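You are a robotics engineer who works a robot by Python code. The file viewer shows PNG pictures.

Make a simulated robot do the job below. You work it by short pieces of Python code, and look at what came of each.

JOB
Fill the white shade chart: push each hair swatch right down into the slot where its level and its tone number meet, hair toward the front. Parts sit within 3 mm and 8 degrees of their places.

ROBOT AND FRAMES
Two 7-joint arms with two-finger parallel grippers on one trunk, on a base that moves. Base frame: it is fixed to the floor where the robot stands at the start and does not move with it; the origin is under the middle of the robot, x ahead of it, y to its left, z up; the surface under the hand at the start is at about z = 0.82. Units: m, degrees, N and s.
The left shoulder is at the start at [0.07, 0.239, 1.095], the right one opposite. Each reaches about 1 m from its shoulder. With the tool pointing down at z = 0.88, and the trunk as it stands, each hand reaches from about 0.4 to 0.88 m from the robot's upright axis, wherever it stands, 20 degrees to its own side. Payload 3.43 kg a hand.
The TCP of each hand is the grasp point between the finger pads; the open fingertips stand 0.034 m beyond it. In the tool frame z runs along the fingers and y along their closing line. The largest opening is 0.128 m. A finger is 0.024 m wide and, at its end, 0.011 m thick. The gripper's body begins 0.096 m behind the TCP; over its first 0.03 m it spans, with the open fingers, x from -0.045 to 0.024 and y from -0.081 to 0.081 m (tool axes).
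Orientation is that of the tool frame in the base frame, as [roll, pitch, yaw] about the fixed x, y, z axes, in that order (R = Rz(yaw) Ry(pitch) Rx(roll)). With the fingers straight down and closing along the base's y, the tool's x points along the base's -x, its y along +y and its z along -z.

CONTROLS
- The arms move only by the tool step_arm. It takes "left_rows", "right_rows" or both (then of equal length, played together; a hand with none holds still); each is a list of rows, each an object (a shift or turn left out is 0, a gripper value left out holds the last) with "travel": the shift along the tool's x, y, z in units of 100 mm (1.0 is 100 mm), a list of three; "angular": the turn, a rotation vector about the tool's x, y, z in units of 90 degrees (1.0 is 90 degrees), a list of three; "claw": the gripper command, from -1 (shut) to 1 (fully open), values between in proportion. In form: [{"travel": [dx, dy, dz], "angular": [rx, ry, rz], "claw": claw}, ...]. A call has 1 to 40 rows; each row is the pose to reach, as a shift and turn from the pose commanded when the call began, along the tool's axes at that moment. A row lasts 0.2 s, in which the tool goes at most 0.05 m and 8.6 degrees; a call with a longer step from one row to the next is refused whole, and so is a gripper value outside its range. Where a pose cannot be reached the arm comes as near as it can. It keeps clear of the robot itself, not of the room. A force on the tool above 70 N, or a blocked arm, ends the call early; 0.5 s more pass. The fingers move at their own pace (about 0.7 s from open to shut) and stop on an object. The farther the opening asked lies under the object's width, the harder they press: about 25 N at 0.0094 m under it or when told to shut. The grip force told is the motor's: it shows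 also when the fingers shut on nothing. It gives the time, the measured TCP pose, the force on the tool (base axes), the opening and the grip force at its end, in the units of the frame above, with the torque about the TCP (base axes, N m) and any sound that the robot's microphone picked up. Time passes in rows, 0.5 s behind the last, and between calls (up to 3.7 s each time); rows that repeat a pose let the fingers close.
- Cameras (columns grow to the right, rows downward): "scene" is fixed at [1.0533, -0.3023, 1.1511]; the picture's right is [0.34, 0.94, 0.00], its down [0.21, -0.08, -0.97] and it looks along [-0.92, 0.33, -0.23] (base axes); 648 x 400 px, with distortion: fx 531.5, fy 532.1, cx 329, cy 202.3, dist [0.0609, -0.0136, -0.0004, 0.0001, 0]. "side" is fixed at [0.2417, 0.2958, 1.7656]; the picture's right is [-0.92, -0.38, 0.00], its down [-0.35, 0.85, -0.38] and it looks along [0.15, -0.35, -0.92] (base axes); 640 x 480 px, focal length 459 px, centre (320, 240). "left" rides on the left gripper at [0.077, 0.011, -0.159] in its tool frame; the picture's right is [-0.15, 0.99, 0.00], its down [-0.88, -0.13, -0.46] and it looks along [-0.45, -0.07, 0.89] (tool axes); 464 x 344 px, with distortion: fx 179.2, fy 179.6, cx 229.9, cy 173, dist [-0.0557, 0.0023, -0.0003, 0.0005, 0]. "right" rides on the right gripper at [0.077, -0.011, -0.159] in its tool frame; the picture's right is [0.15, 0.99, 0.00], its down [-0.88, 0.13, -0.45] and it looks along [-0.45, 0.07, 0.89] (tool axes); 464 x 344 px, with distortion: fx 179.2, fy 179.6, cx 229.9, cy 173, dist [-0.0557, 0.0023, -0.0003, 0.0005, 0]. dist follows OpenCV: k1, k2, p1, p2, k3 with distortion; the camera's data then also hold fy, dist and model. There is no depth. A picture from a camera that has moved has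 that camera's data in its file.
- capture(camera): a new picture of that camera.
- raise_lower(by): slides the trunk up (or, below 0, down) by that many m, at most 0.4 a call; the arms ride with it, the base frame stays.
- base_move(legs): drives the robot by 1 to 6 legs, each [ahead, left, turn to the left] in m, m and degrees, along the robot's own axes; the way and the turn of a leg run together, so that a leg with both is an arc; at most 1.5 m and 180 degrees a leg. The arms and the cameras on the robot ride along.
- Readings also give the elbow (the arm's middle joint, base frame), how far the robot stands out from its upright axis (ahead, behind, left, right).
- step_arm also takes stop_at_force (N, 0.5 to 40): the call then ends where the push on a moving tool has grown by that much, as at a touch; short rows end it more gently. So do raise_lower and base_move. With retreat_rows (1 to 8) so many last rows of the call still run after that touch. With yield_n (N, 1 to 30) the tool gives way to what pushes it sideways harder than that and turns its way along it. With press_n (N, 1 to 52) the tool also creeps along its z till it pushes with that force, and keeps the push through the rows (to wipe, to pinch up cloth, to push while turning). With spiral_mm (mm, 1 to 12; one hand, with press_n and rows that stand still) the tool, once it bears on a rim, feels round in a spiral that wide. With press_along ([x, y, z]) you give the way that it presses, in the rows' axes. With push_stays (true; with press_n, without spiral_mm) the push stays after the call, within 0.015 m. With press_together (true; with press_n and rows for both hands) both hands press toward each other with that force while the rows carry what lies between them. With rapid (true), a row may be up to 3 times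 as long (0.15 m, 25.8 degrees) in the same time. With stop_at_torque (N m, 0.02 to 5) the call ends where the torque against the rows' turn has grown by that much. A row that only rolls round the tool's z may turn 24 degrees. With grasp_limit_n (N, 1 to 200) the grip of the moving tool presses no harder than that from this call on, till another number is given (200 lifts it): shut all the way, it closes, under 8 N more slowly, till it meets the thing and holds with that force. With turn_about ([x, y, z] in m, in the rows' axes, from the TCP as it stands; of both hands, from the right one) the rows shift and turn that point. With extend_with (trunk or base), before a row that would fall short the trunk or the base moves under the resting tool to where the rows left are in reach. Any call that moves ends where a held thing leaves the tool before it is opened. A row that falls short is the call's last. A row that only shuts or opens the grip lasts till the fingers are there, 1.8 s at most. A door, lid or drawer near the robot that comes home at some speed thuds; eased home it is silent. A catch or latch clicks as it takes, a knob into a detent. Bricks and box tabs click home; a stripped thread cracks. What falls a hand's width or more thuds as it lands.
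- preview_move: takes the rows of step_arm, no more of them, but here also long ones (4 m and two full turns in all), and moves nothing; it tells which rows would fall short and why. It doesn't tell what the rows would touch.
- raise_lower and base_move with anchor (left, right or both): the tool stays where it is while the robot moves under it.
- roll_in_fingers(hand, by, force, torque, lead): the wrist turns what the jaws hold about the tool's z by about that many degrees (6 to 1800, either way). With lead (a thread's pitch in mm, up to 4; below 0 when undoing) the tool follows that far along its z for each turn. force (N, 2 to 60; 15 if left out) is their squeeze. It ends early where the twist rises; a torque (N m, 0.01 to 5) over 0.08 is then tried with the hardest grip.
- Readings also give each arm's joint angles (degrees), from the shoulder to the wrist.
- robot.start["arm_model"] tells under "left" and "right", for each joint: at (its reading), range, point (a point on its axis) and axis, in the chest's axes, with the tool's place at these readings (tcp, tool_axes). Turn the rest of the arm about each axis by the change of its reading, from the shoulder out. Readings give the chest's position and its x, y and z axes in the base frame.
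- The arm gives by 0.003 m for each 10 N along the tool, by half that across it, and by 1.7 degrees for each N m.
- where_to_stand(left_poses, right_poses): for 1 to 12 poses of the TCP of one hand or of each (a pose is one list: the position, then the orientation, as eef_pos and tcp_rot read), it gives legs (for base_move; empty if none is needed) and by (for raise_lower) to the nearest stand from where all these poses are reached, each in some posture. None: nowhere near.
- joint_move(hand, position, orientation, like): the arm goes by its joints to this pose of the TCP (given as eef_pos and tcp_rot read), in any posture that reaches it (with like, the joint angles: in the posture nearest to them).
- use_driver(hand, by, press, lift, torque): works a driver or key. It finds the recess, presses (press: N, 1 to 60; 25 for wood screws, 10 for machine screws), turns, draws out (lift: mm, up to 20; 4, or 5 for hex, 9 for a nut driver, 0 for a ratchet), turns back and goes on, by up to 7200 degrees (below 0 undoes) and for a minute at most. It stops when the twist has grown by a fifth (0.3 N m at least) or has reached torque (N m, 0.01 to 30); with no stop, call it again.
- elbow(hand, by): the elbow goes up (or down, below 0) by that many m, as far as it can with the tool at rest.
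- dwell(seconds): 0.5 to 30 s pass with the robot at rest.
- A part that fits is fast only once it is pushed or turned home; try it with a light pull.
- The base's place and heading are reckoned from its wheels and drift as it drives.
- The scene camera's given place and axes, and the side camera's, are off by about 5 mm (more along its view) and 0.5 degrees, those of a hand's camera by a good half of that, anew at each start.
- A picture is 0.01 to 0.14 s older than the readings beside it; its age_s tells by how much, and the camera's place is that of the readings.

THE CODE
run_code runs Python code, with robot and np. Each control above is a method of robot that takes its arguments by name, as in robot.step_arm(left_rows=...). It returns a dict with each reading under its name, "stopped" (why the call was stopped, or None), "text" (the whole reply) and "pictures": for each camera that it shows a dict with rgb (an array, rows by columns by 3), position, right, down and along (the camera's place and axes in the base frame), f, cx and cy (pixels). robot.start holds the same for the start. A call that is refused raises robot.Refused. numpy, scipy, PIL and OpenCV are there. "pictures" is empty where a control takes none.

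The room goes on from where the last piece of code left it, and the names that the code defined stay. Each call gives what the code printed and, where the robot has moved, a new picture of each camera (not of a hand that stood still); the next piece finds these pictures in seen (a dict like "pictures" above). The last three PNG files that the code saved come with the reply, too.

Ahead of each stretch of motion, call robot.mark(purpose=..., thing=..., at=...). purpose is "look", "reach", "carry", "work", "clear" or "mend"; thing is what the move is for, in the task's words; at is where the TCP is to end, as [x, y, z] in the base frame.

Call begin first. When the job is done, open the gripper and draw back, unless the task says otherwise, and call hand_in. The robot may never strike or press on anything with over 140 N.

Request:
begin()

```text
The code runs in /workdir/runs/start0.
clock: 0.0
left_eef_pos: [0.5164, 0.0843, 1.0728]
left_tcp_rot: [180.0, -0.1, -180.0]
left_contact_force: [-0.3, -0.5, 0.2]
left_torque: [0.04, 0.02, 0.0]
left_grip_width: 0.128
left_finger_force: 0.1
left_joint angles: [99.2, 24.4, -66.7, 106.6, -73.3, 113.0, -92.6]
left_elbow: [0.4644, 0.3883, 1.1721]
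right_eef_pos: [0.4503, -0.2658, 1.1719]
right_tcp_rot: [179.9, 0.0, -179.9]
right_contact_force: [-0.5, -0.2, 0.2]
right_torque: [-0.03, 0.0, 0.01]
right_grip_width: 0.1279
right_finger_force: 0.0
right_joint angles: [118.9, 48.8, -74.6, 111.5, -55.9, 115.1, -106.8]
right_elbow: [0.3329, -0.5415, 1.2507]
trunk travel left (down, up): [-0.575, 0.365]
robot x, y, heading: [-0.0012, -0.0033, 0.2]
stands out: [0.572, 0.299, 0.464, 0.62]
chest position: [0.0039, -0.0007, 1.095]
chest axes: [[1.0, 0.0, -0.004], [0.0, 1.0, 0.0008], [0.004, -0.0008, 1.0]]
at 0 s; pictures: scene, right, left, side
```

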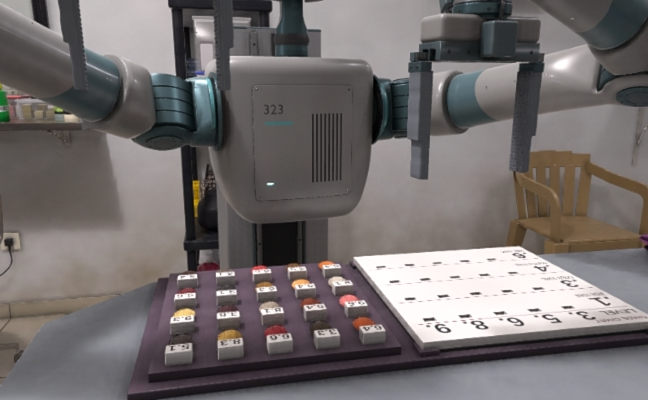

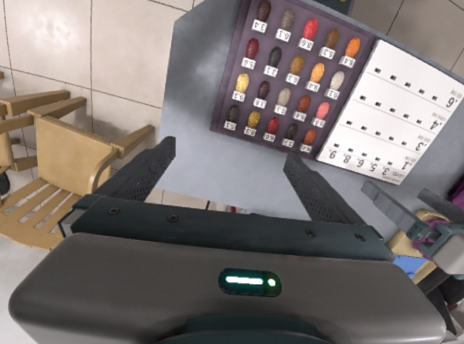

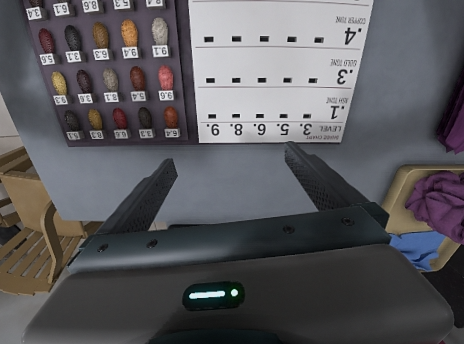

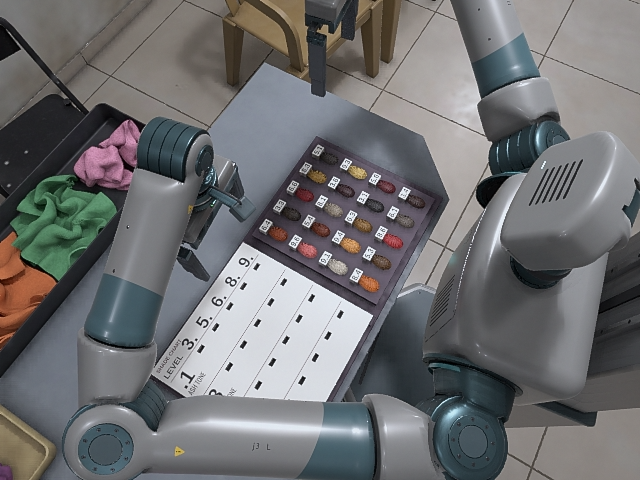

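```python
import cv2, os
from PIL import Image
print(robot.start.keys())
P=robot.start['pictures']
for k,v in P.items():
    print(k,{a:(b if a!='rgb' else b.shape) for a,b in v.items()})
print(robot.start['arm_model'])
def up(img,box,s,name):
    x0,y0,x1,y1=box
    c=cv2.resize(img[y0:y1,x0:x1],None,fx=s,fy=s,interpolation=cv2.INTER_CUBIC)
    Image.fromarray(c).save(name)
up(P['scene']['rgb'],(120,230,420,400),4,'a.png')
up(P['side']['rgb'],(140,120,460,420),4,'b.png')
up(P['left']['rgb'],(20,0,380,160),4,'c.png')
```

```text
dict_keys(['stopped', 'text', 'clock', 'left_eef_pos', 'left_tcp_rot', 'left_contact_force', 'left_torque', 'left_grip_width', 'left_finger_force', 'left_joint angles', 'left_elbow', 'right_eef_pos', 'right_tcp_rot', 'right_contact_force', 'right_torque', 'right_grip_width', 'right_finger_force', 'right_joint angles', 'right_elbow', 'trunk travel left (down, up)', 'robot x, y, heading', 'stands out', 'chest position', 'chest axes', 'pictures', 'arm_model'])
scene {'position': array([ 1.0533, -0.3023,  1.1511]), 'right': array([0.3421, 0.9397, 0.    ]), 'down': array([ 0.2137, -0.0778, -0.9738]), 'along': array([-0.9151,  0.3331, -0.2274]), 'f': 531.5, 'cx': 329.0, 'cy': 202.3, 'fy': 532.1, 'dist': array([ 0.0609, -0.0136, -0.0004,  0.0001,  0.    ]), 'model': 'radial', 'age_s': 0.07, 'rgb': (400, 648, 3)}
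right {'position': array([ 0.3732, -0.2751,  1.332 ]), 'right': array([-1.454e-01,  9.893e-01, -2.000e-04]), 'down': array([0.8811, 0.1296, 0.4549]), 'along': array([ 0.4501,  0.066 , -0.8906]), 'f': 179.2, 'cx': 229.9, 'cy': 173.0, 'fy': 179.6, 'dist': array([-0.0557,  0.0023, -0.0003,  0.0005,  0.    ]), 'model': 'radial', 'age_s': 0.055, 'rgb': (344, 464, 3)}
left {'position': array([0.4381, 0.0946, 1.2354]), 'right': array([0.1463, 0.9893, 0.0011]), 'down': array([ 0.8812, -0.1309,  0.4541]), 'along': array([ 0.4493, -0.0655, -0.8909]), 'f': 179.2, 'cx': 229.9, 'cy': 173.0, 'fy': 179.6, 'dist': array([-0.0557,  0.0023, -0.0003,  0.0005,  0.    ]), 'model': 'radial', 'age_s': 0.026, 'rgb': (344, 464, 3)}
side {'position': array([0.2417, 0.2958, 1.7656]), 'right': array([-0.924 , -0.3823,  0.    ]), 'down': array([-0.3531,  0.8534, -0.3833]), 'along': array([ 0.1466, -0.3542, -0.9236]), 'f': 459.0, 'cx': 320.0, 'cy': 240.0, 'age_s': 0.054, 'rgb': (480, 640, 3)}
{'left': {'at': [99.17, 24.37, -66.69, 106.58, -73.27, 113.0, -92.65], 'range': [[-66.0, 170.0], [-23.0, 147.0], [-147.0, 147.0], [2.0, 144.0], [-164.0, 164.0], [-115.0, 115.0], [-172.0, 172.0]], 'point': [[0.0657, 0.1641, 0.0005], [0.0657, 0.2403, 0.0004], [0.1812, 0.2933, 0.0195], [0.4608, 0.3898, 0.0788], [0.4961, 0.2959, 0.1298], [0.5052, 0.0855, 0.2195], [0.5056, 0.0855, 0.1645]], 'axis': [[0.0, -1.0, 0.0008], [-0.1632, 0.0007, 0.9866], [-0.8987, -0.4128, -0.1483], [0.311, -0.3611, -0.8791], [-0.0401, 0.9192, -0.3918], [0.9989, 0.0465, 0.0068], [-0.0069, 0.0008, 1.0]], 'slides': [False, False, False, False, False, False, False], 'tcp': [0.5069, 0.0853, -0.0165], 'tool_axes': [[-1.0, -0.0003, -0.0069], [-0.0003, 1.0, -0.0008], [0.0069, -0.0008, -1.0]]}, 'right': {'at': [118.94, 48.78, -74.64, 111.47, -55.87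, 115.13, -106.79], 'range': [[-66.0, 170.0], [-23.0, 147.0], [-147.0, 147.0], [2.0, 144.0], [-164.0, 164.0], [-115.0, 115.0], [-172.0, 172.0]], 'point': [[0.0657, -0.1625, 0.0007], [0.0657, -0.2386, 0.0008], [0.1396, -0.3353, 0.0422], [0.3286, -0.54, 0.1577], [0.38, -0.4619, 0.2204], [0.4392, -0.2634, 0.3179], [0.4396, -0.2635, 0.2629]], 'axis': [[0.0, -1.0, 0.0008], [0.4874, -0.0007, -0.8732], [0.5754, -0.752, 0.3217], [-0.644, -0.174, 0.745], [0.2586, 0.867, 0.426], [-0.9573, 0.289, -0.0069], [0.007, -0.0006, -1.0]], 'slides': [False, False, False, False, False, False, False], 'tcp': [0.4408, -0.2636, 0.0819], 'tool_axes': [[-1.0, 0.0001, -0.007], [0.0001, 1.0, -0.0006], [0.007, -0.0006, -1.0]]}}
at 0 s; pictures: a.png, b.png, c.png
```

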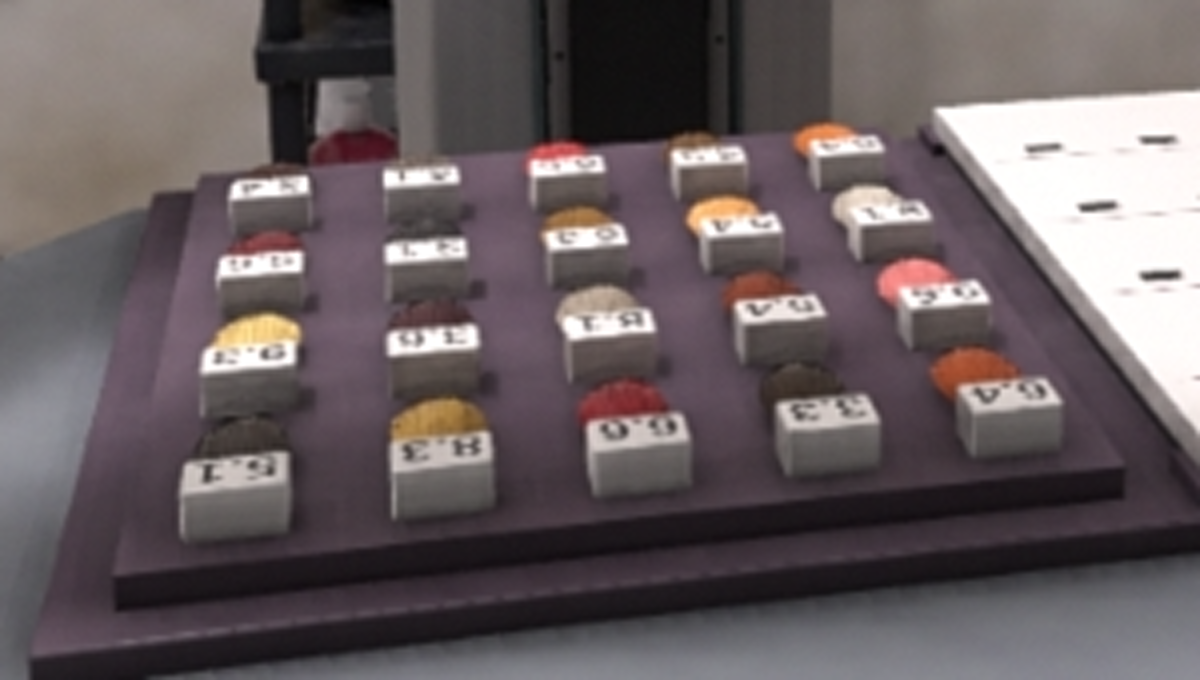

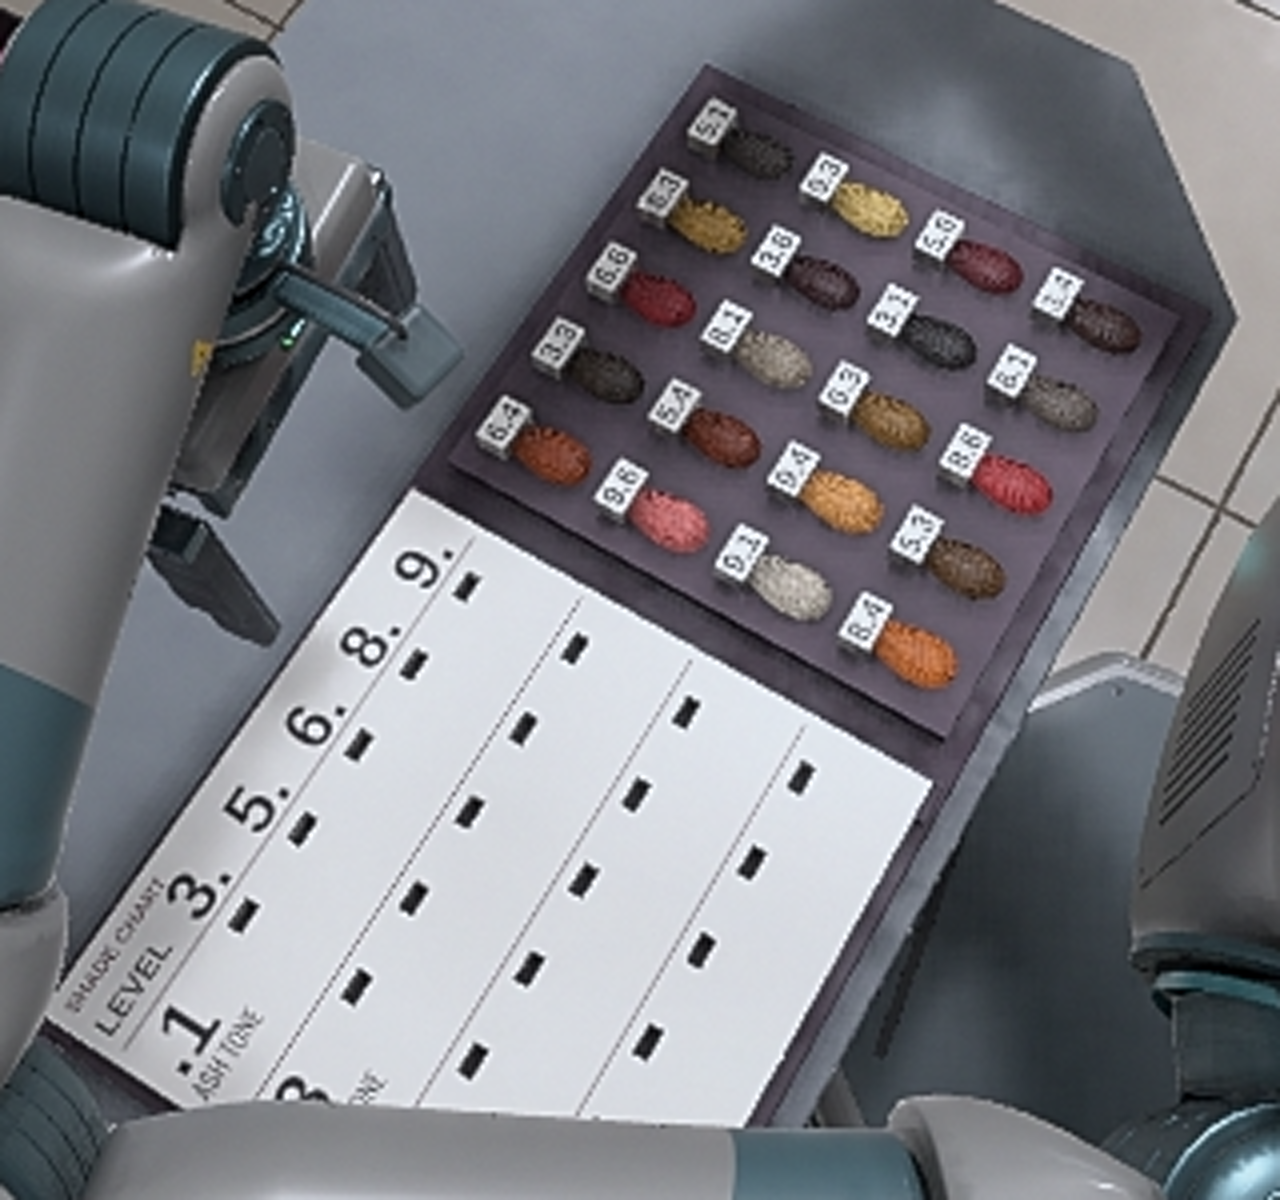

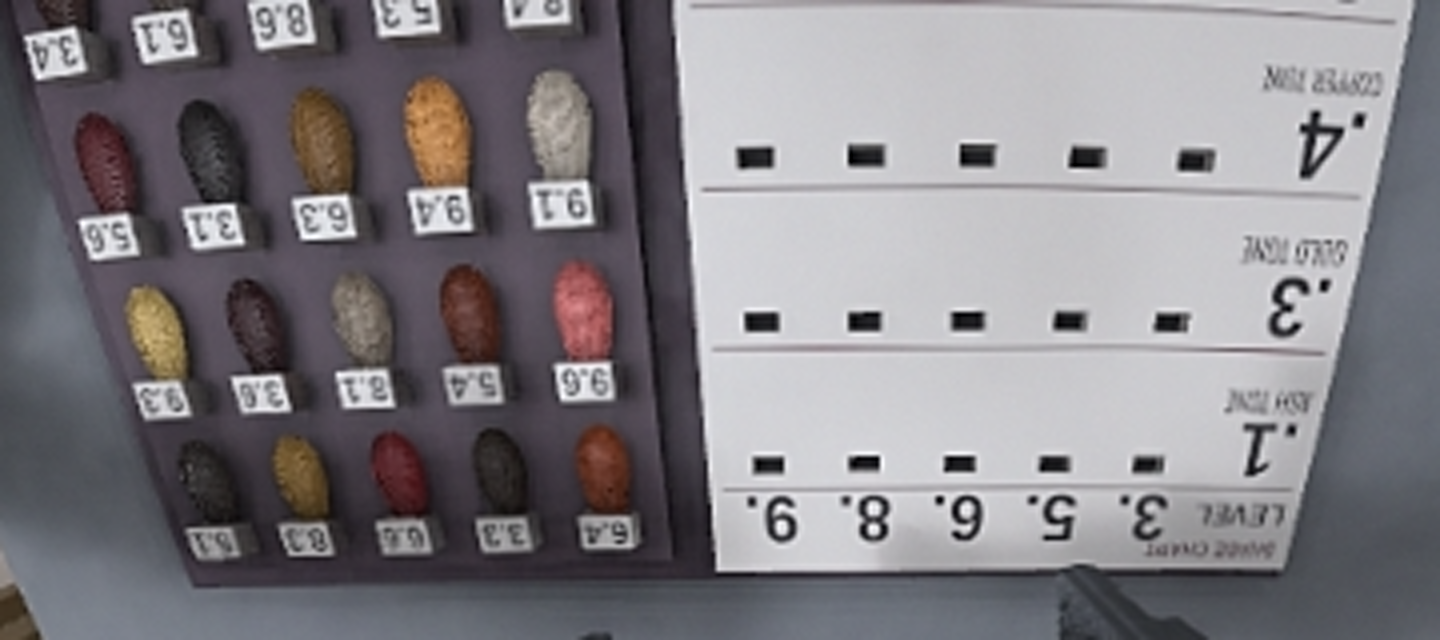

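```python
from scipy.spatial.transform import Rotation as Rot
from scipy.optimize import least_squares
def camR(c): return np.array([c['right'],c['down'],c['along']])
def camK(c): return np.array([[c['f'],0,c['cx']],[0,c.get('fy',c['f']),c['cy']],[0,0,1]])
def camD(c): return np.array(c.get('dist',np.zeros(5)),float)
def proj(c,X):
    X=np.atleast_2d(np.array(X,float)); Y=(X-c['position'])@camR(c).T
    x=Y[:,0]/Y[:,2]; y=Y[:,1]/Y[:,2]; k1,k2,p1,p2,k3=camD(c); r2=x*x+y*y
    s=1+k1*r2+k2*r2**2+k3*r2**3
    xd=x*s+2*p1*x*y+p2*(r2+2*x*x); yd=y*s+p1*(r2+2*y*y)+2*p2*x*y
    return np.c_[c['f']*xd+c['cx'],c.get('fy',c['f'])*yd+c['cy']]
def ray(c,uv):
    uv=np.atleast_2d(np.array(uv,float))
    n=cv2.undistortPointsIter(uv.reshape(-1,1,2),camK(c),camD(c),None,None,(3,50,1e-9)).reshape(-1,2)
    d=np.c_[n,np.ones(len(n))]@camR(c)
    return d/np.linalg.norm(d,axis=1)[:,None]
def onz(c,uv,z):
    d=ray(c,uv); t=(z-c['position'][2])/d[:,2]
    return c['position']+d*t[:,None]
def tri(obs):
    A=np.zeros((3,3));b=np.zeros(3)
    for c,uv in obs:
        d=ray(c,uv)[0];M=np.eye(3)-np.outer(d,d);A+=M;b+=M@c['position']
    X=np.linalg.solve(A,b)
    return X,[np.round(proj(c,X)[0]-np.array(uv),1) for c,uv in obs]
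np.set_printoptions(precision=4,suppress=True,linewidth=160)
up(P['scene']['rgb'],(340,230,648,380),4,'a.png')
up(P['right']['rgb'],(200,0,464,200),5,'b.png')
up(P['scene']['rgb'],(150,300,310,385),9,'c.png')
```

```text
at 0 s; pictures: a.png, b.png, c.png
```

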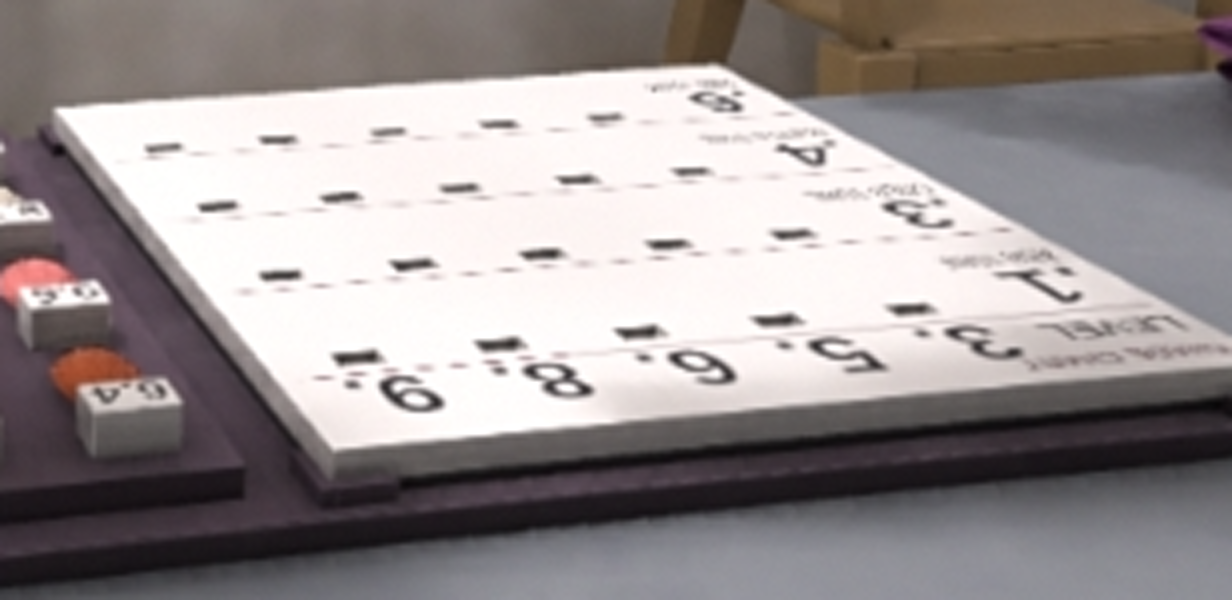

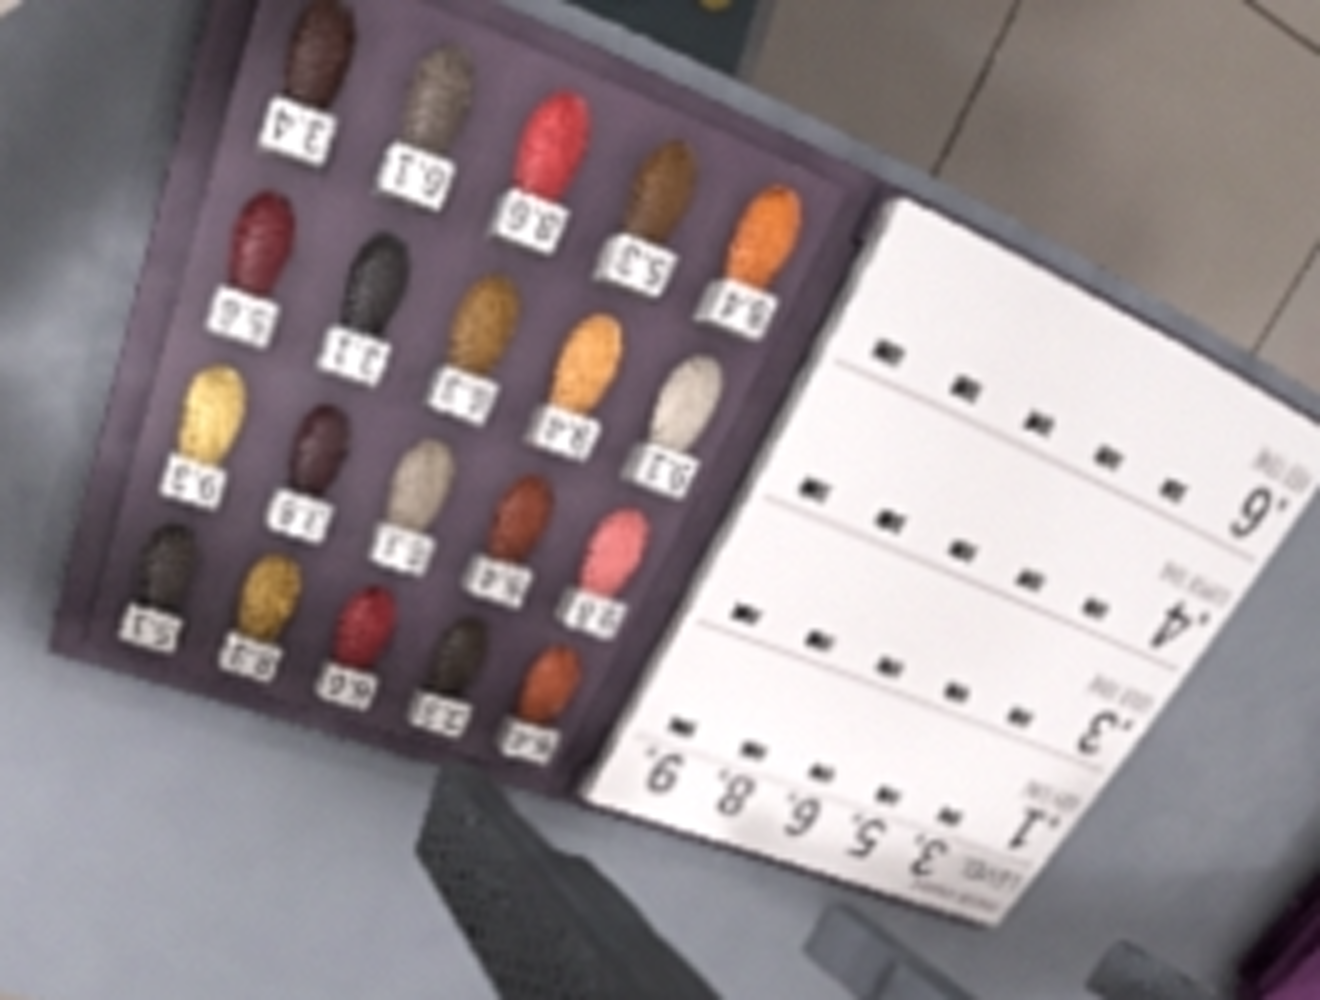

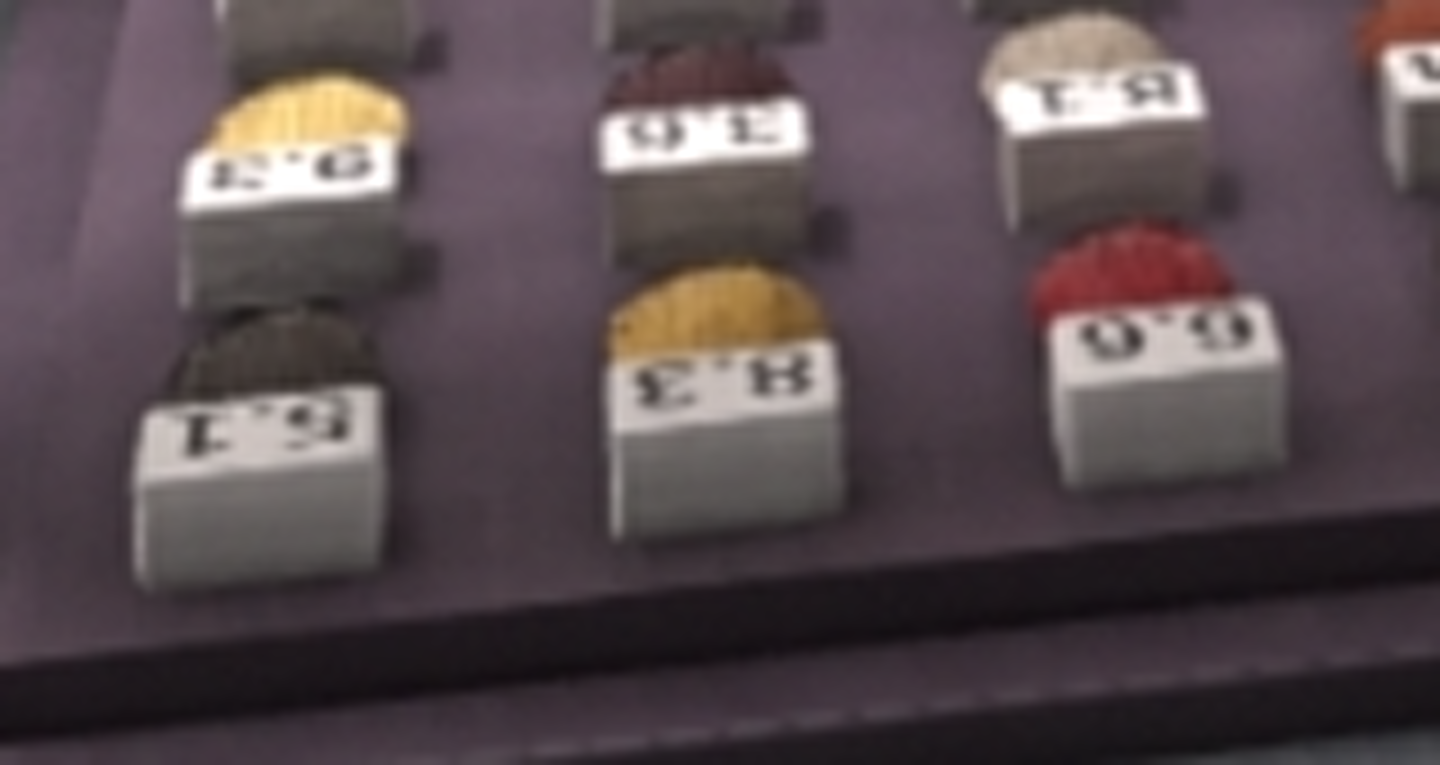

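```python
def avgcap(name,n=6):
    cs=[robot.capture(camera=name)['pictures'][name] for _ in range(n)]
    c=dict(cs[-1]); c['rgb']=np.mean([x['rgb'].astype(float) for x in cs],0).round().astype(np.uint8); return c
A0={k:avgcap(k) for k in ['scene','side','left','right']}
for k in A0: print(k,A0[k]['position'],A0[k]['along'])
u=lambda box,s,p:(np.array(p,float)+0.5)/s-0.5+np.array(box[:2])
def t(d):
    obs=[(A0[k],v) for k,v in d.items()]
    X,r=tri(obs); print(X,r); return X
bs=(140,120);bl=(20,0);br=(200,0);bc=(340,230)
s00=t({'side':u(bs,4,(467,585)),'left':u(bl,4,(768,464)),'right':u(br,5,(681,727)),'scene':u(bc,4,(357,357))})
s04=t({'side':u(bs,4,(243,915)),'left':u(bl,4,(1147,464)),'right':u(br,5,(949,816)),'scene':u(bc,4,(909,309))})
s30=t({'side':u(bs,4,(801,777)),'right':u(br,5,(888,352)),'scene':u(bc,4,(163,148))})
s34=t({'side':u(bs,4,(649,1042)),'right':u(br,5,(1173,490)),'scene':u(bc,4,(605,118))})
bc2=(120,230)
t00=t({'side':u(bs,4,(712,122)),'left':u(bl,4,(213,543)),'right':u(br,5,(150,630)),'scene':u(bc2,4,(236,467))})
t04=t({'side':u(bs,4,(505,422)),'left':u(bl,4,(605,534)),'right':u(br,5,(531,739)),'scene':u(bc2,4,(1009,392))})
t30=t({'side':u(bs,4,(1058,295)),'left':u(bl,4,(58,53)),'right':u(br,5,(297,131)),'scene':u(bc2,4,(269,186))})
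t34=t({'side':u(bs,4,(866,621)),'right':u(br,5,(742,309)),'scene':u(bc2,4,(845,144))})
```

```text
scene [ 1.0533 -0.3023  1.1511] [-0.9151  0.3331 -0.2274]
side [0.2417 0.2958 1.7656] [ 0.1466 -0.3542 -0.9236]
left [0.4381 0.0946 1.2354] [ 0.4493 -0.0655 -0.8909]
right [ 0.3732 -0.2751  1.332 ] [ 0.4501  0.066  -0.8906]
[0.4898 0.0474 0.8435] [array([ 0.5, -0.5]), array([-0.5, -2.6]), array([-1.6,  1.1]), array([ 3.5, -0.9])]
[0.5176 0.2465 0.8429] [array([ 0.6, -0.4]), array([-0.6, -2.9]), array([-1.1,  1.3]), array([ 3.1, -0.9])]
[0.2855 0.0754 0.8435] [array([ 1.6, -0.4]), array([-2.2,  0.2]), array([ 3.3, -1.4])]
[0.3172 0.2456 0.8569] [array([-8.6,  7.3]), array([-5.7,  0.1]), array([-9.6, -6.6])]
[ 0.4792 -0.2659  0.8554] [array([ 0.4, -1.7]), array([-0. , -2.4]), array([-2.1,  1.1]), array([6.6, 0. ])]
[ 0.5088 -0.0434  0.8549] [array([ 0.4, -1.1]), array([-0.1, -3.4]), array([-1.7,  1.6]), array([ 3.7, -0.9])]
[ 0.2547 -0.2353  0.8538] [array([ 0.8, -1.5]), array([-0.5, -2.5]), array([-3. ,  1.4]), array([5.3, 0.2])]
[ 0.2841 -0.0124  0.8548] [array([ 1.6, -0.7]), array([-2.1,  0.2]), array([ 3.8, -1. ])]
at 0 s; pictures: none, as the robot has not moved
```

```python
def gray(c): return c['rgb'].astype(float).mean(2)
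def grid(o,yaw,px,py,z):
    # rows i: far->near ; cols j: -y -> +y
    ex=np.array([np.cos(yaw),np.sin(yaw),0]);ey=np.array([-np.sin(yaw),np.cos(yaw),0])
    return np.array([[np.array([o[0],o[1],z])-ex*px*i+ey*py*j for j in range(5)] for i in range(4)])
def dark_centroid(c,uv,rx,ry):
    g=gray(c);H,W=g.shape
    uv=np.array(uv,float)
    for it in range(4):
        x0,x1=int(round(uv[0]-rx)),int(round(uv[0]+rx))+1;y0,y1=int(round(uv[1]-ry)),int(round(uv[1]+ry))+1
        if x0<0 or y0<0 or x1>W or y1>H: return None
        p=g[y0:y1,x0:x1];bg=np.percentile(p,70)
        w=np.clip(bg-p-0.25*(bg-p.min()),0,None)
        if bg-p.min()<40 or bg<150: return None
        yy,xx=np.mgrid[y0:y1,x0:x1]
        uv=np.array([(w*xx).sum(),(w*yy).sum()])/w.sum()
    return uv
# homography-seeded slot detection
seeds={'side':{(0,0):u(bs,4,(467,585)),(0,4):u(bs,4,(243,915)),(3,0):u(bs,4,(801,777)),(3,3):u(bs,4,(649,1042))},
'left':{(0,0):u(bl,4,(768,464)),(0,4):u(bl,4,(1147,464)),(2,0):u(bl,4,(755,157)),(2,4):u(bl,4,(1195,160))},
'right':{(0,0):u(br,5,(681,727)),(0,4):u(br,5,(949,816)),(3,0):u(br,5,(888,352)),(3,4):u(br,5,(1173,490))},
'scene':{(0,0):u(bc,4,(357,357)),(0,4):u(bc,4,(909,309)),(3,0):u(bc,4,(163,148)),(3,4):u(bc,4,(605,118))}}
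SL={}
for k,s in seeds.items():
    c=A0[k]
    src=np.array(list(s.keys()),np.float32);dst=onz(c,np.array(list(s.values())),0.843)[:,:2].astype(np.float32)
    Hm=cv2.getPerspectiveTransform(src,dst);SL[k]={}
    for i in range(4):
        for j in range(5):
            q=Hm@np.array([i,j,1]);q=q[:2]/q[2];uv=proj(c,[q[0],q[1],0.843])[0]
            r={'side':(6,6),'left':(7,4),'right':(5,3),'scene':(9,3)}[k]
            d=dark_centroid(c,uv,*r)
            if d is not None and np.linalg.norm(d-uv)<2: SL[k][(i,j)]=d
    print(k,len(SL[k]))
def pert(c,p):
    c2=dict(c);R=Rot.from_rotvec(p[3:6]).as_matrix()
    c2['position']=c['position']+p[:3]
    for a in('right','down','along'): c2[a]=R@c[a]
    return c2
names=['scene','side','left','right']
def res(x):
    G=grid(x[0:2],x[2],x[3],x[4],x[5]);r=[]
    for n,k in enumerate(names):
        p=x[6+6*n:12+6*n];c=pert(A0[k],p)
        ij=list(SL[k]);r+=list(((proj(c,[G[a] for a in ij])-np.array([SL[k][a] for a in ij]))/0.25).ravel())
        sp,sr=(0.005,0.5) if n<2 else (0.003,0.3)
        r+=list(p[:3]/sp)+list(p[3:]/np.radians(sr))
    return np.array(r)
x0=np.r_[0.49,0.047,np.radians(-8),0.069,0.05,0.843,np.zeros(24)]
f=least_squares(res,x0,x_scale=0.01);x=f.x
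print(x[:6],np.degrees(x[2]),np.sqrt(np.mean(f.fun**2)))
print(np.sqrt(np.diag(np.linalg.inv(f.jac.T@f.jac)))[:6])
for n,k in enumerate(names): print(k,x[6+6*n:9+6*n],np.degrees(x[9+6*n:12+6*n]))
C0={k:pert(A0[k],x[6+6*n:12+6*n]) for n,k in enumerate(names)}
```

```text
side 19
left 15
right 20
scene 20
[ 0.4929  0.0486 -0.1408  0.0679  0.0499  0.8469] -8.067985912129805 0.42850738828705065
[0.0022 0.0022 0.003  0.0004 0.0003 0.0032]
scene [-0.0044  0.0054 -0.0043] [ 0.3292  0.2642 -0.3636]
side [0.     0.0009 0.0013] [-0.0976 -0.2109 -0.1375]
left [-0.0011  0.0011 -0.0012] [-0.063   0.1123 -0.0507]
right [ 0.0027 -0.0033  0.0022] [ 0.1555 -0.4683 -0.0669]
at 0 s; pictures: none, as the robot has not moved
```

```python
YAW=x[2];EX=np.array([np.cos(YAW),np.sin(YAW),0]);EY=np.array([-np.sin(YAW),np.cos(YAW),0]);EZ=np.array([0,0,1.])
O=np.array([x[0],x[1],0]);ZC=x[5]
def W(a,b,z): return O+EX*a+EY*b+EZ*z
def L(X): X=np.array(X)-O; return np.array([X@EX,X@EY,X@EZ]).T
def rect(c,a0,a1,b0,b1,z,mm=4):
    # picture: up=+a (far), left=+b ; as seen from the robot
    aa=np.arange(a1,a0,-0.001/mm);bb=np.arange(b1,b0,-0.001/mm)
    Aa,Bb=np.meshgrid(aa,bb,indexing='ij')
    X=O+Aa[...,None]*EX+Bb[...,None]*EY+EZ*z
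    uv=proj(c,X.reshape(-1,3)).reshape(*Aa.shape,2).astype(np.float32)
    return cv2.remap(c['rgb'],uv[...,0],uv[...,1],cv2.INTER_CUBIC)
def t2(d):
    X,r=tri([(C0[k],v) for k,v in d.items()]); print(L(X),r); return X
t2({'side':u(bs,4,(712,122)),'left':u(bl,4,(213,543)),'right':u(br,5,(150,630)),'scene':u(bc2,4,(236,467))})
t2({'side':u(bs,4,(505,422)),'left':u(bl,4,(605,534)),'right':u(br,5,(531,739)),'scene':u(bc2,4,(1009,392))})
t2({'side':u(bs,4,(1058,295)),'left':u(bl,4,(58,53)),'right':u(br,5,(297,131)),'scene':u(bc2,4,(269,186))})
t2({'side':u(bs,4,(866,621)),'right':u(br,5,(742,309)),'scene':u(bc2,4,(845,144))})
print('tray corners')
t2({'side':u(bs,4,(449,463)),'left':u(bl,4,(672,558)),'scene':u(bc2,4,(1123,466))})
t2({'side':u(bs,4,(944,738)),'right':u(br,5,(843,185)),'scene':u(bc2,4,(878,140))})
print('chart corner')
t2({'side':u(bs,4,(416,489)),'left':u(bl,4,(718,571)),'scene':u(bc,4,(333,451)),'right':u(br,5,(586,797))})
for n,k in enumerate(['side','left','right']):
    Image.fromarray(rect(C0[k],-0.29,0.04,-0.35,0.07,0.858,3)).save('abc'[n]+'.png')
```

```text
[ 0.0321 -0.31    0.8592] [array([-0.3, -0.4]), array([ 0.2, -0.2]), array([ 0.1, -0.3]), array([-0.1, -0. ])]
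[ 0.0312 -0.0871  0.8583] [array([-0.3, -0.2]), array([ 0.2, -0.7]), array([-0.1,  0.4]), array([-0.6, -0.1])]
[-0.1933 -0.3102  0.8576] [array([-0.2, -0.4]), array([-0. , -0.3]), array([ 0.1, -0.2]), array([0.2, 0.3])]
[-0.1931 -0.0868  0.8582] [array([-0.1, -0.2]), array([ 0. , -0.2]), array([0.2, 0.1])]
tray corners
[ 0.0506 -0.0569  0.8409] [array([-0.2, -0.4]), array([ 0.2, -0.4]), array([-0.2,  0. ])]
[-0.2583 -0.0573  0.8371] [array([0.5, 0.5]), array([-1.2,  0.8]), array([ 0.3, -0.9])]
chart corner
[ 0.0562 -0.0317  0.8462] [array([-0.9,  0.1]), array([-0.3, -0.6]), array([-0.7, -0.2]), array([-0.1,  0.1])]
at 0 s; pictures: a.png, b.png, c.png
```

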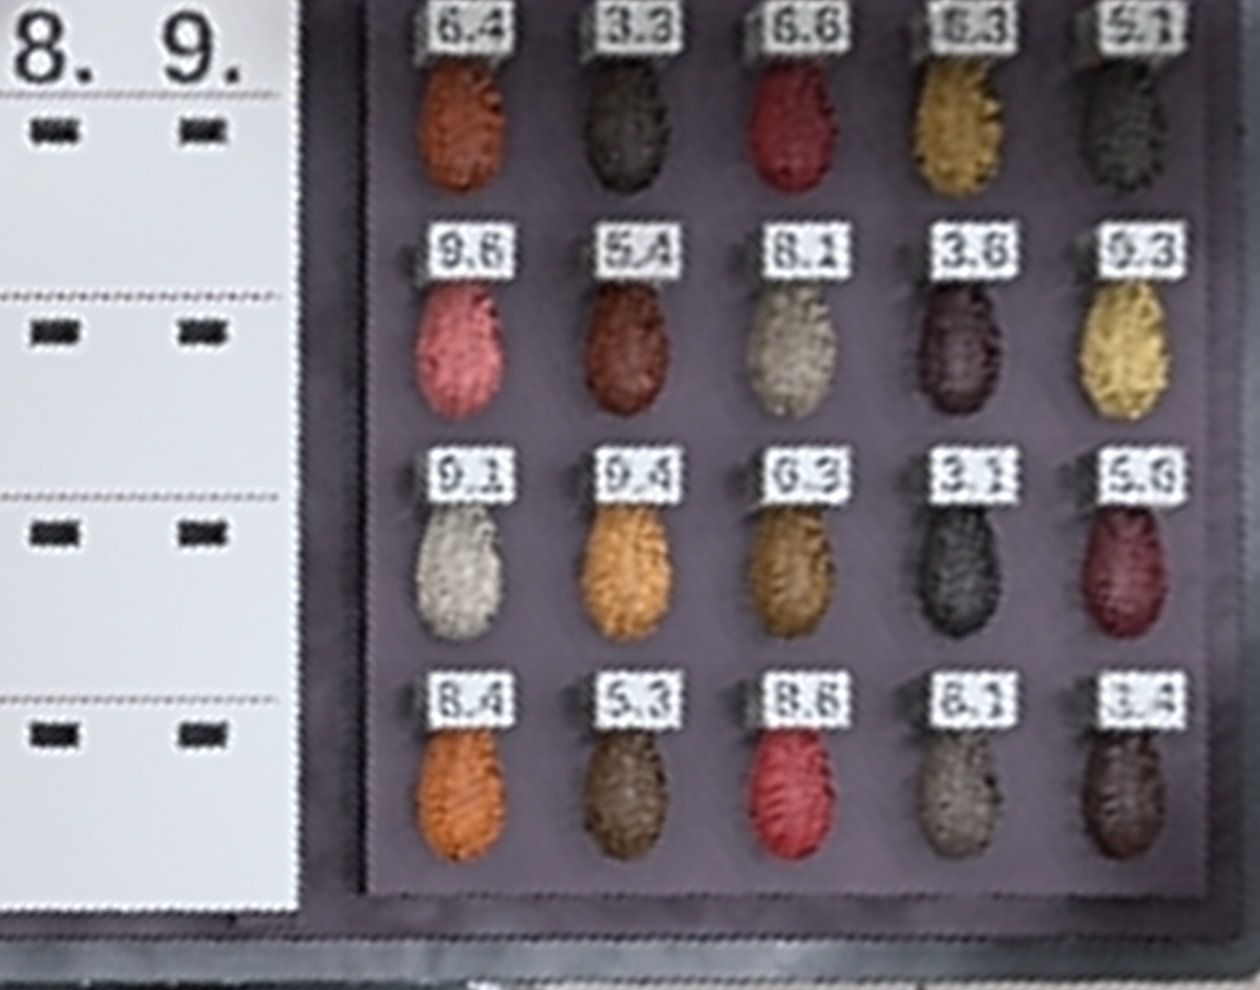

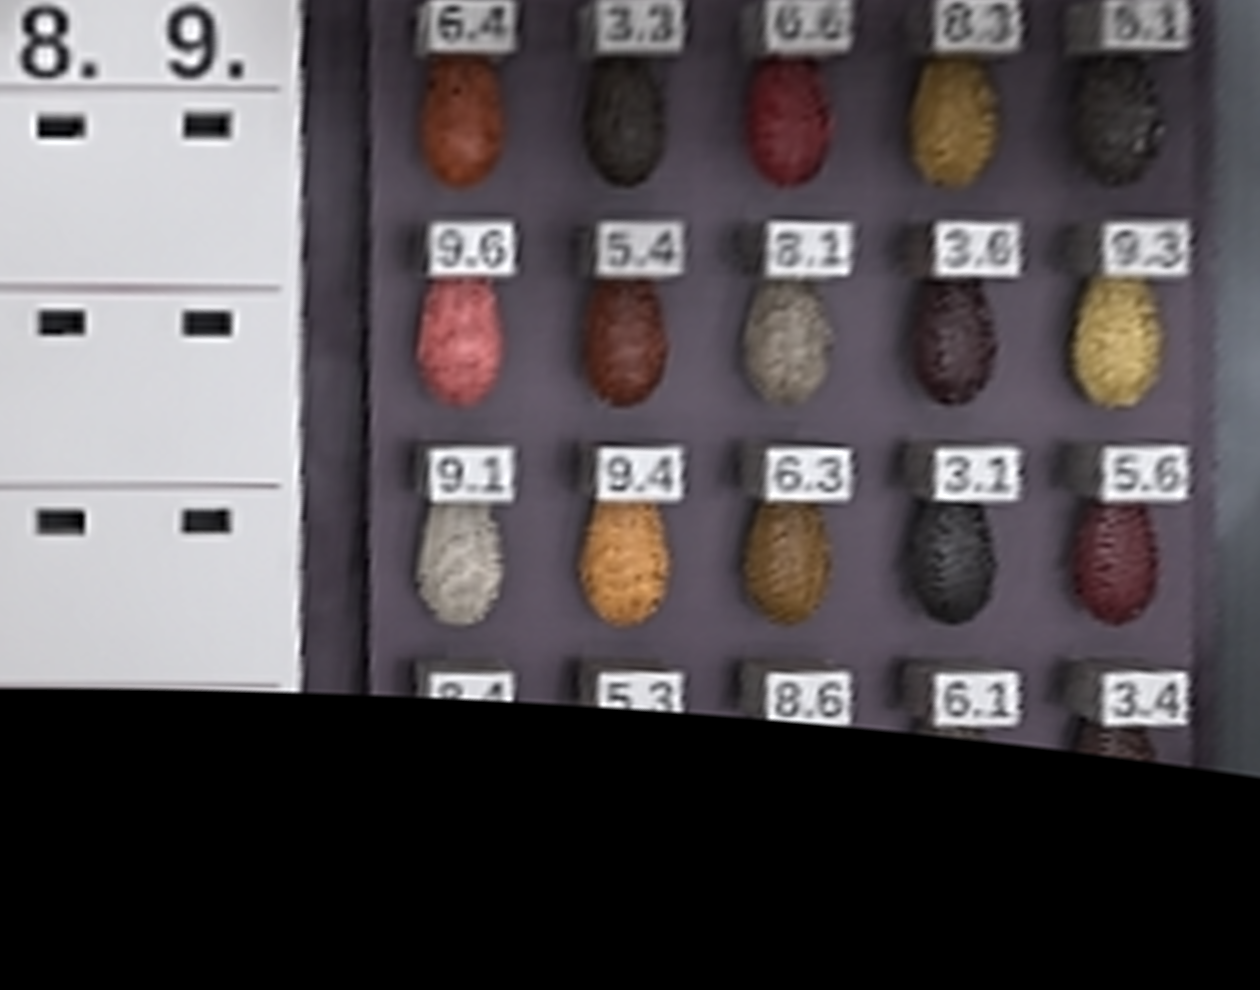

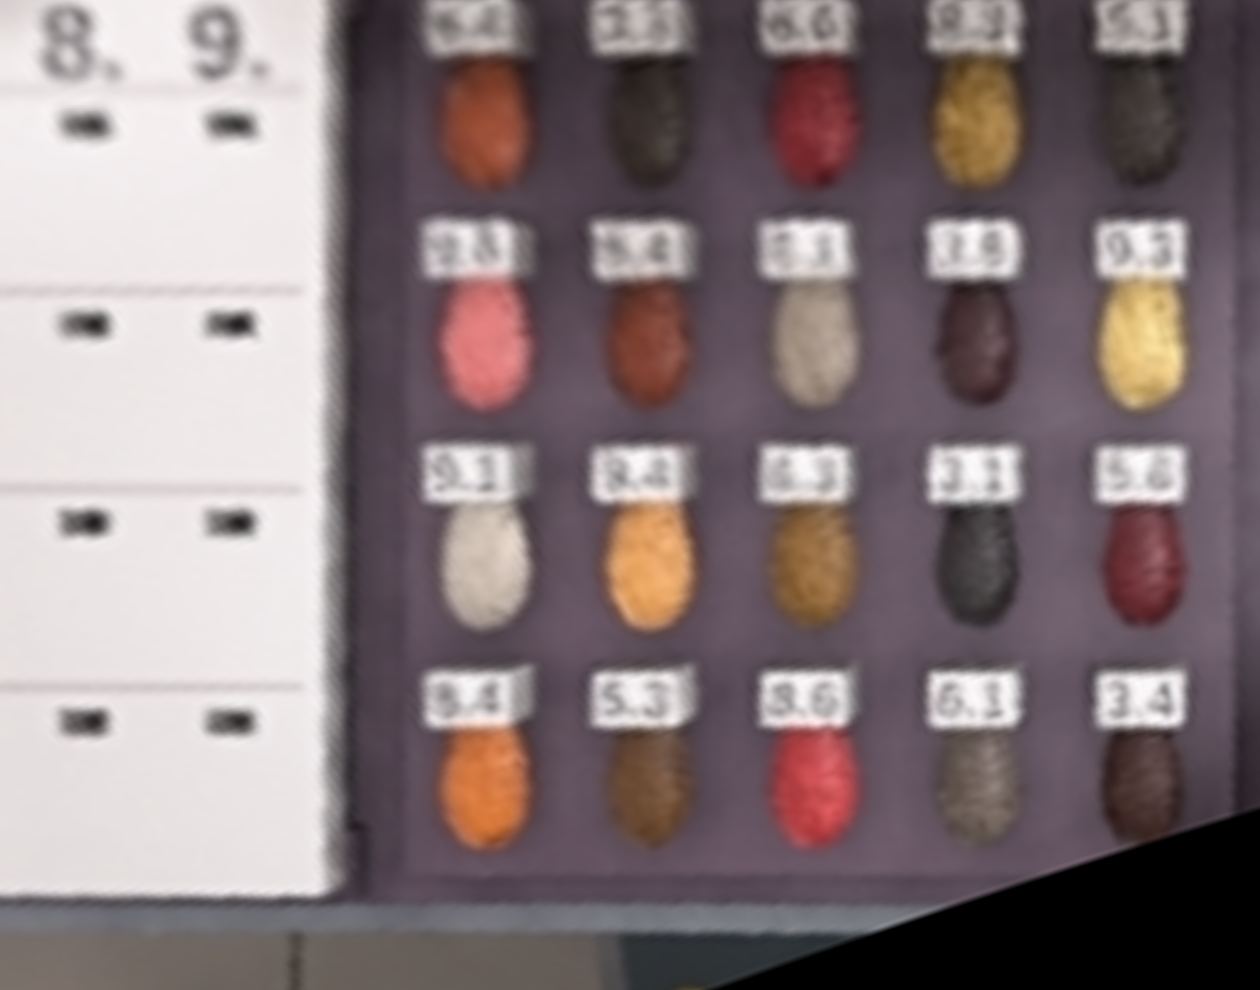

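```python
TRAY=[['5.1','8.3','6.6','3.3','6.4'],['9.3','3.6','8.1','5.4','9.6'],['5.6','3.1','6.3','9.4','9.1'],['3.4','6.1','8.6','5.3','8.4']]
LEV=['9','8','6','5','3'];TONE=['1','3','4','6']
def tray_ab(i,j): return np.array([0.0317-0.075*i,-0.3105+0.056*j])
def slot_ab(i,j): return np.array([-0.068*i,0.05*j])
ori=[180,0,180+np.degrees(YAW)]
poses=[list(W(*tray_ab(i,j),0.878))+ori for i in(0,3) for j in (0,4)]+[list(W(*slot_ab(i,j),0.885))+ori for i in(0,3) for j in (0,4)]
poses+=[list(W(*tray_ab(3,j),0.93))+ori for j in (0,4)]+[list(W(*slot_ab(3,j),0.93))+ori for j in (0,4)]
print(np.array(poses))
for h in('left','right'):
    r=robot.where_to_stand(**{h+'_poses':[[float(v) for v in p] for p in poses]});print(h,r['text'])
```

```text
[[  0.4807  -0.2633   0.878  180.       0.     171.932 ]
 [  0.5122  -0.0415   0.878  180.       0.     171.932 ]
 [  0.2579  -0.2317   0.878  180.       0.     171.932 ]
 [  0.2894  -0.0099   0.878  180.       0.     171.932 ]
 [  0.4929   0.0486   0.885  180.       0.     171.932 ]
 [  0.521    0.2466   0.885  180.       0.     171.932 ]
 [  0.2909   0.0772   0.885  180.       0.     171.932 ]
 [  0.319    0.2752   0.885  180.       0.     171.932 ]
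 [  0.2579  -0.2317   0.93   180.       0.     171.932 ]
 [  0.2894  -0.0099   0.93   180.       0.     171.932 ]
 [  0.2909   0.0772   0.93   180.       0.     171.932 ]
 [  0.319    0.2752   0.93   180.       0.     171.932 ]]
left legs: [[-0.075, -0.15, 0.0]]
by: -0.1
right legs: [[-0.075, 0.225, 0.0]]
by: -0.1
at 0 s; pictures: scene, side
```

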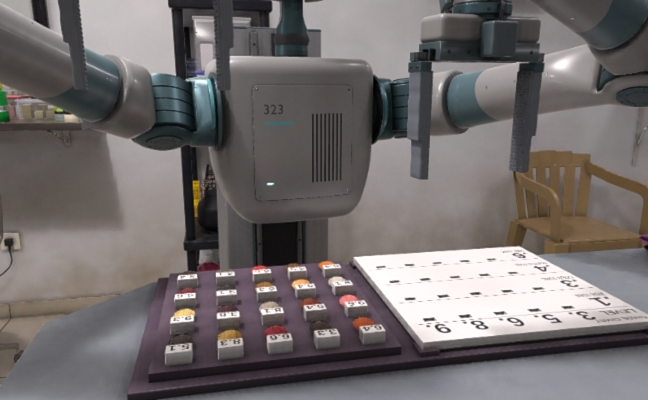

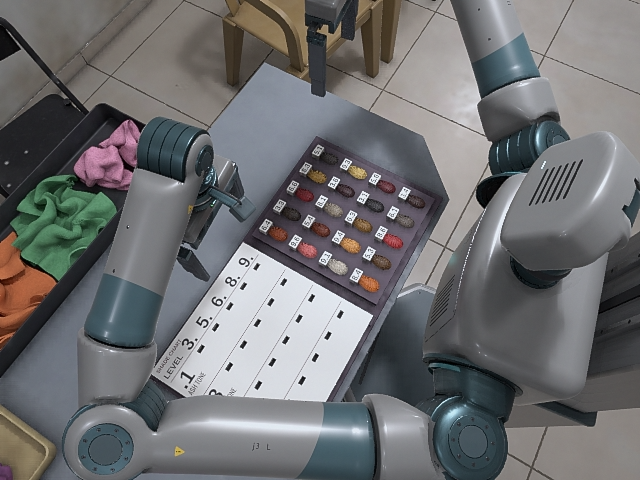

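```python
AM=robot.start['arm_model']
def fk(h,q):
    m=AM[h];R=np.eye(3);p=np.zeros(3);pts=[]
    for k in range(7):
        a=np.array(m['axis'][k]);a/=np.linalg.norm(a);c=np.array(m['point'][k])
        pts.append(R@c+p)
        Rk=Rot.from_rotvec(a*np.radians(q[k]-m['at'][k])).as_matrix()
        p=p+R@(c-Rk@c);R=R@Rk
    return R@np.array(m['tcp'])+p,R@np.array(m['tool_axes']).T,np.array(pts)
def ik(h,pos,Rt,q0):
    rg=np.array(AM[h]['range']);mid=rg.mean(1);hw=(rg[:,1]-rg[:,0])/2
    def r(q):
        p,R,_=fk(h,q)
        return np.r_[(p-pos)*1000,Rot.from_matrix(R@Rt.T).as_rotvec()*300,((q-mid)/hw)**4*0.5]
    f=least_squares(r,np.clip(q0,rg[:,0]+.1,rg[:,1]-.1),bounds=(rg[:,0],rg[:,1]),max_nfev=60)
    return f.x,np.linalg.norm(f.fun[:6]),np.min(np.minimum(f.x-rg[:,0],rg[:,1]-f.x))
R0=Rot.from_euler('xyz',ori,degrees=True).as_matrix()
for h,st in [('left',(-0.2,0,0)),('left',(-0.2,-0.15,0)),('left',(-0.2,-0.15,0.1)),('left',(-0.2,-0.15,-0.1)),('left',(-0.15,-0.15,0)),('left',(-0.2,0,0.15)),('left',(-0.25,-0.1,0))]:
    out=[]
    for p in poses[:8]:
        q,e,m=ik(h,np.array(p[:3])-np.array([st[0],st[1],1.095+st[2]]),R0,np.array(AM[h]['at']))
        out.append((round(e,1),round(m),round(fk(h,q)[2][3][2]+1.095+st[2],2)))
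    print(h,st,out)
print(onz(C0['scene'],[(60,318),(140,305)],0))
print(onz(C0['side'],[(265,63),(420,137),(447,199),(350,395),(400,287),(440,285)],0.82))
print(onz(C0['side'],[(232,85),(300,80),(375,75),(640,30),(640,470)],0.0))
Image.fromarray(cv2.resize(A0['side']['rgb'],None,fx=2,fy=2,interpolation=cv2.INTER_CUBIC)).save('a.png')
Image.fromarray(cv2.resize(A0['scene']['rgb'],None,fx=2,fy=2,interpolation=cv2.INTER_CUBIC)).save('b.png')
```

```text
left (-0.2, 0, 0) [(np.float64(36.9), 0, np.float64(1.11)), (np.float64(0.0), 24, np.float64(1.14)), (np.float64(0.0), 9, np.float64(1.15)), (np.float64(0.0), 33, np.float64(1.18)), (np.float64(0.0), 31, np.float64(1.15)), (np.float64(0.0), 24, np.float64(1.13)), (np.float64(0.0), 26, np.float64(1.16)), (np.float64(0.0), 26, np.float64(1.12))]
left (-0.2, -0.15, 0) [(np.float64(0.0), 17, np.float64(1.13)), (np.float64(0.0), 30, np.float64(1.14)), (np.float64(0.0), 28, np.float64(1.18)), (np.float64(0.0), 22, np.float64(1.16)), (np.float64(0.0), 24, np.float64(1.11)), (np.float64(0.0), 8, np.float64(1.13)), (np.float64(0.0), 20, np.float64(1.16)), (np.float64(0.0), 26, np.float64(1.12))]
left (-0.2, -0.15, 0.1) [(np.float64(0.0), 16, np.float64(1.16)), (np.float64(0.0), 35, np.float64(1.17)), (np.float64(0.0), 28, np.float64(1.19)), (np.float64(0.0), 23, np.float64(1.17)), (np.float64(0.0), 33, np.float64(1.18)), (np.float64(0.0), 8, np.float64(1.17)), (np.float64(0.0), 21, np.float64(1.18)), (np.float64(0.0), 27, np.float64(1.18))]
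left (-0.2, -0.15, -0.1) [(np.float64(0.0), 16, np.float64(1.1)), (np.float64(0.0), 26, np.float64(1.11)), (np.float64(0.0), 29, np.float64(1.17)), (np.float64(0.0), 25, np.float64(1.14)), (np.float64(0.0), 25, np.float64(1.11)), (np.float64(0.0), 6, np.float64(1.09)), (np.float64(0.0), 24, np.float64(1.11)), (np.float64(0.0), 14, np.float64(1.05))]
left (-0.15, -0.15, 0) [(np.float64(0.0), 21, np.float64(1.15)), (np.float64(0.0), 32, np.float64(1.15)), (np.float64(0.0), 27, np.float64(1.19)), (np.float64(0.0), 13, np.float64(1.16)), (np.float64(0.0), 28, np.float64(1.14)), (np.float64(0.0), 15, np.float64(1.13)), (np.float64(0.0), 11, np.float64(1.16)), (np.float64(0.0), 18, np.float64(1.08))]
left (-0.2, 0, 0.15) [(np.float64(43.7), 0, np.float64(1.16)), (np.float64(0.0), 22, np.float64(1.18)), (np.float64(0.0), 9, np.float64(1.16)), (np.float64(0.0), 36, np.float64(1.19)), (np.float64(0.0), 35, np.float64(1.18)), (np.float64(0.0), 23, np.float64(1.18)), (np.float64(0.0), 29, np.float64(1.19)), (np.float64(0.0), 29, np.float64(1.18))]
left (-0.25, -0.1, 0) [(np.float64(9.8), 0, np.float64(1.11)), (np.float64(0.0), 27, np.float64(1.13)), (np.float64(0.0), 22, np.float64(1.17)), (np.float64(0.0), 34, np.float64(1.16)), (np.float64(0.0), 27, np.float64(1.14)), (np.float64(0.0), 5, np.float64(1.12)), (np.float64(0.0), 30, np.float64(1.16)), (np.float64(0.0), 25, np.float64(1.12))]
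[[-1.7198 -0.675   0.    ]
 [-1.7448 -0.3088  0.    ]]
[[ 0.7252 -0.4867  0.82  ]
 [ 0.2713 -0.4171  0.82  ]
 [ 0.1613 -0.276   0.82  ]
 [ 0.2153  0.2133  0.82  ]
 [ 0.1947 -0.0329  0.82  ]
 [ 0.1167 -0.0697  0.82  ]]
[[ 1.234  -0.979   0.    ]
 [ 0.94   -1.1323 -0.    ]
 [ 0.6113 -1.3001  0.    ]
 [-0.5515 -2.0938  0.    ]
 [-0.8187 -0.009   0.    ]]
at 0 s; pictures: a.png, b.png
```

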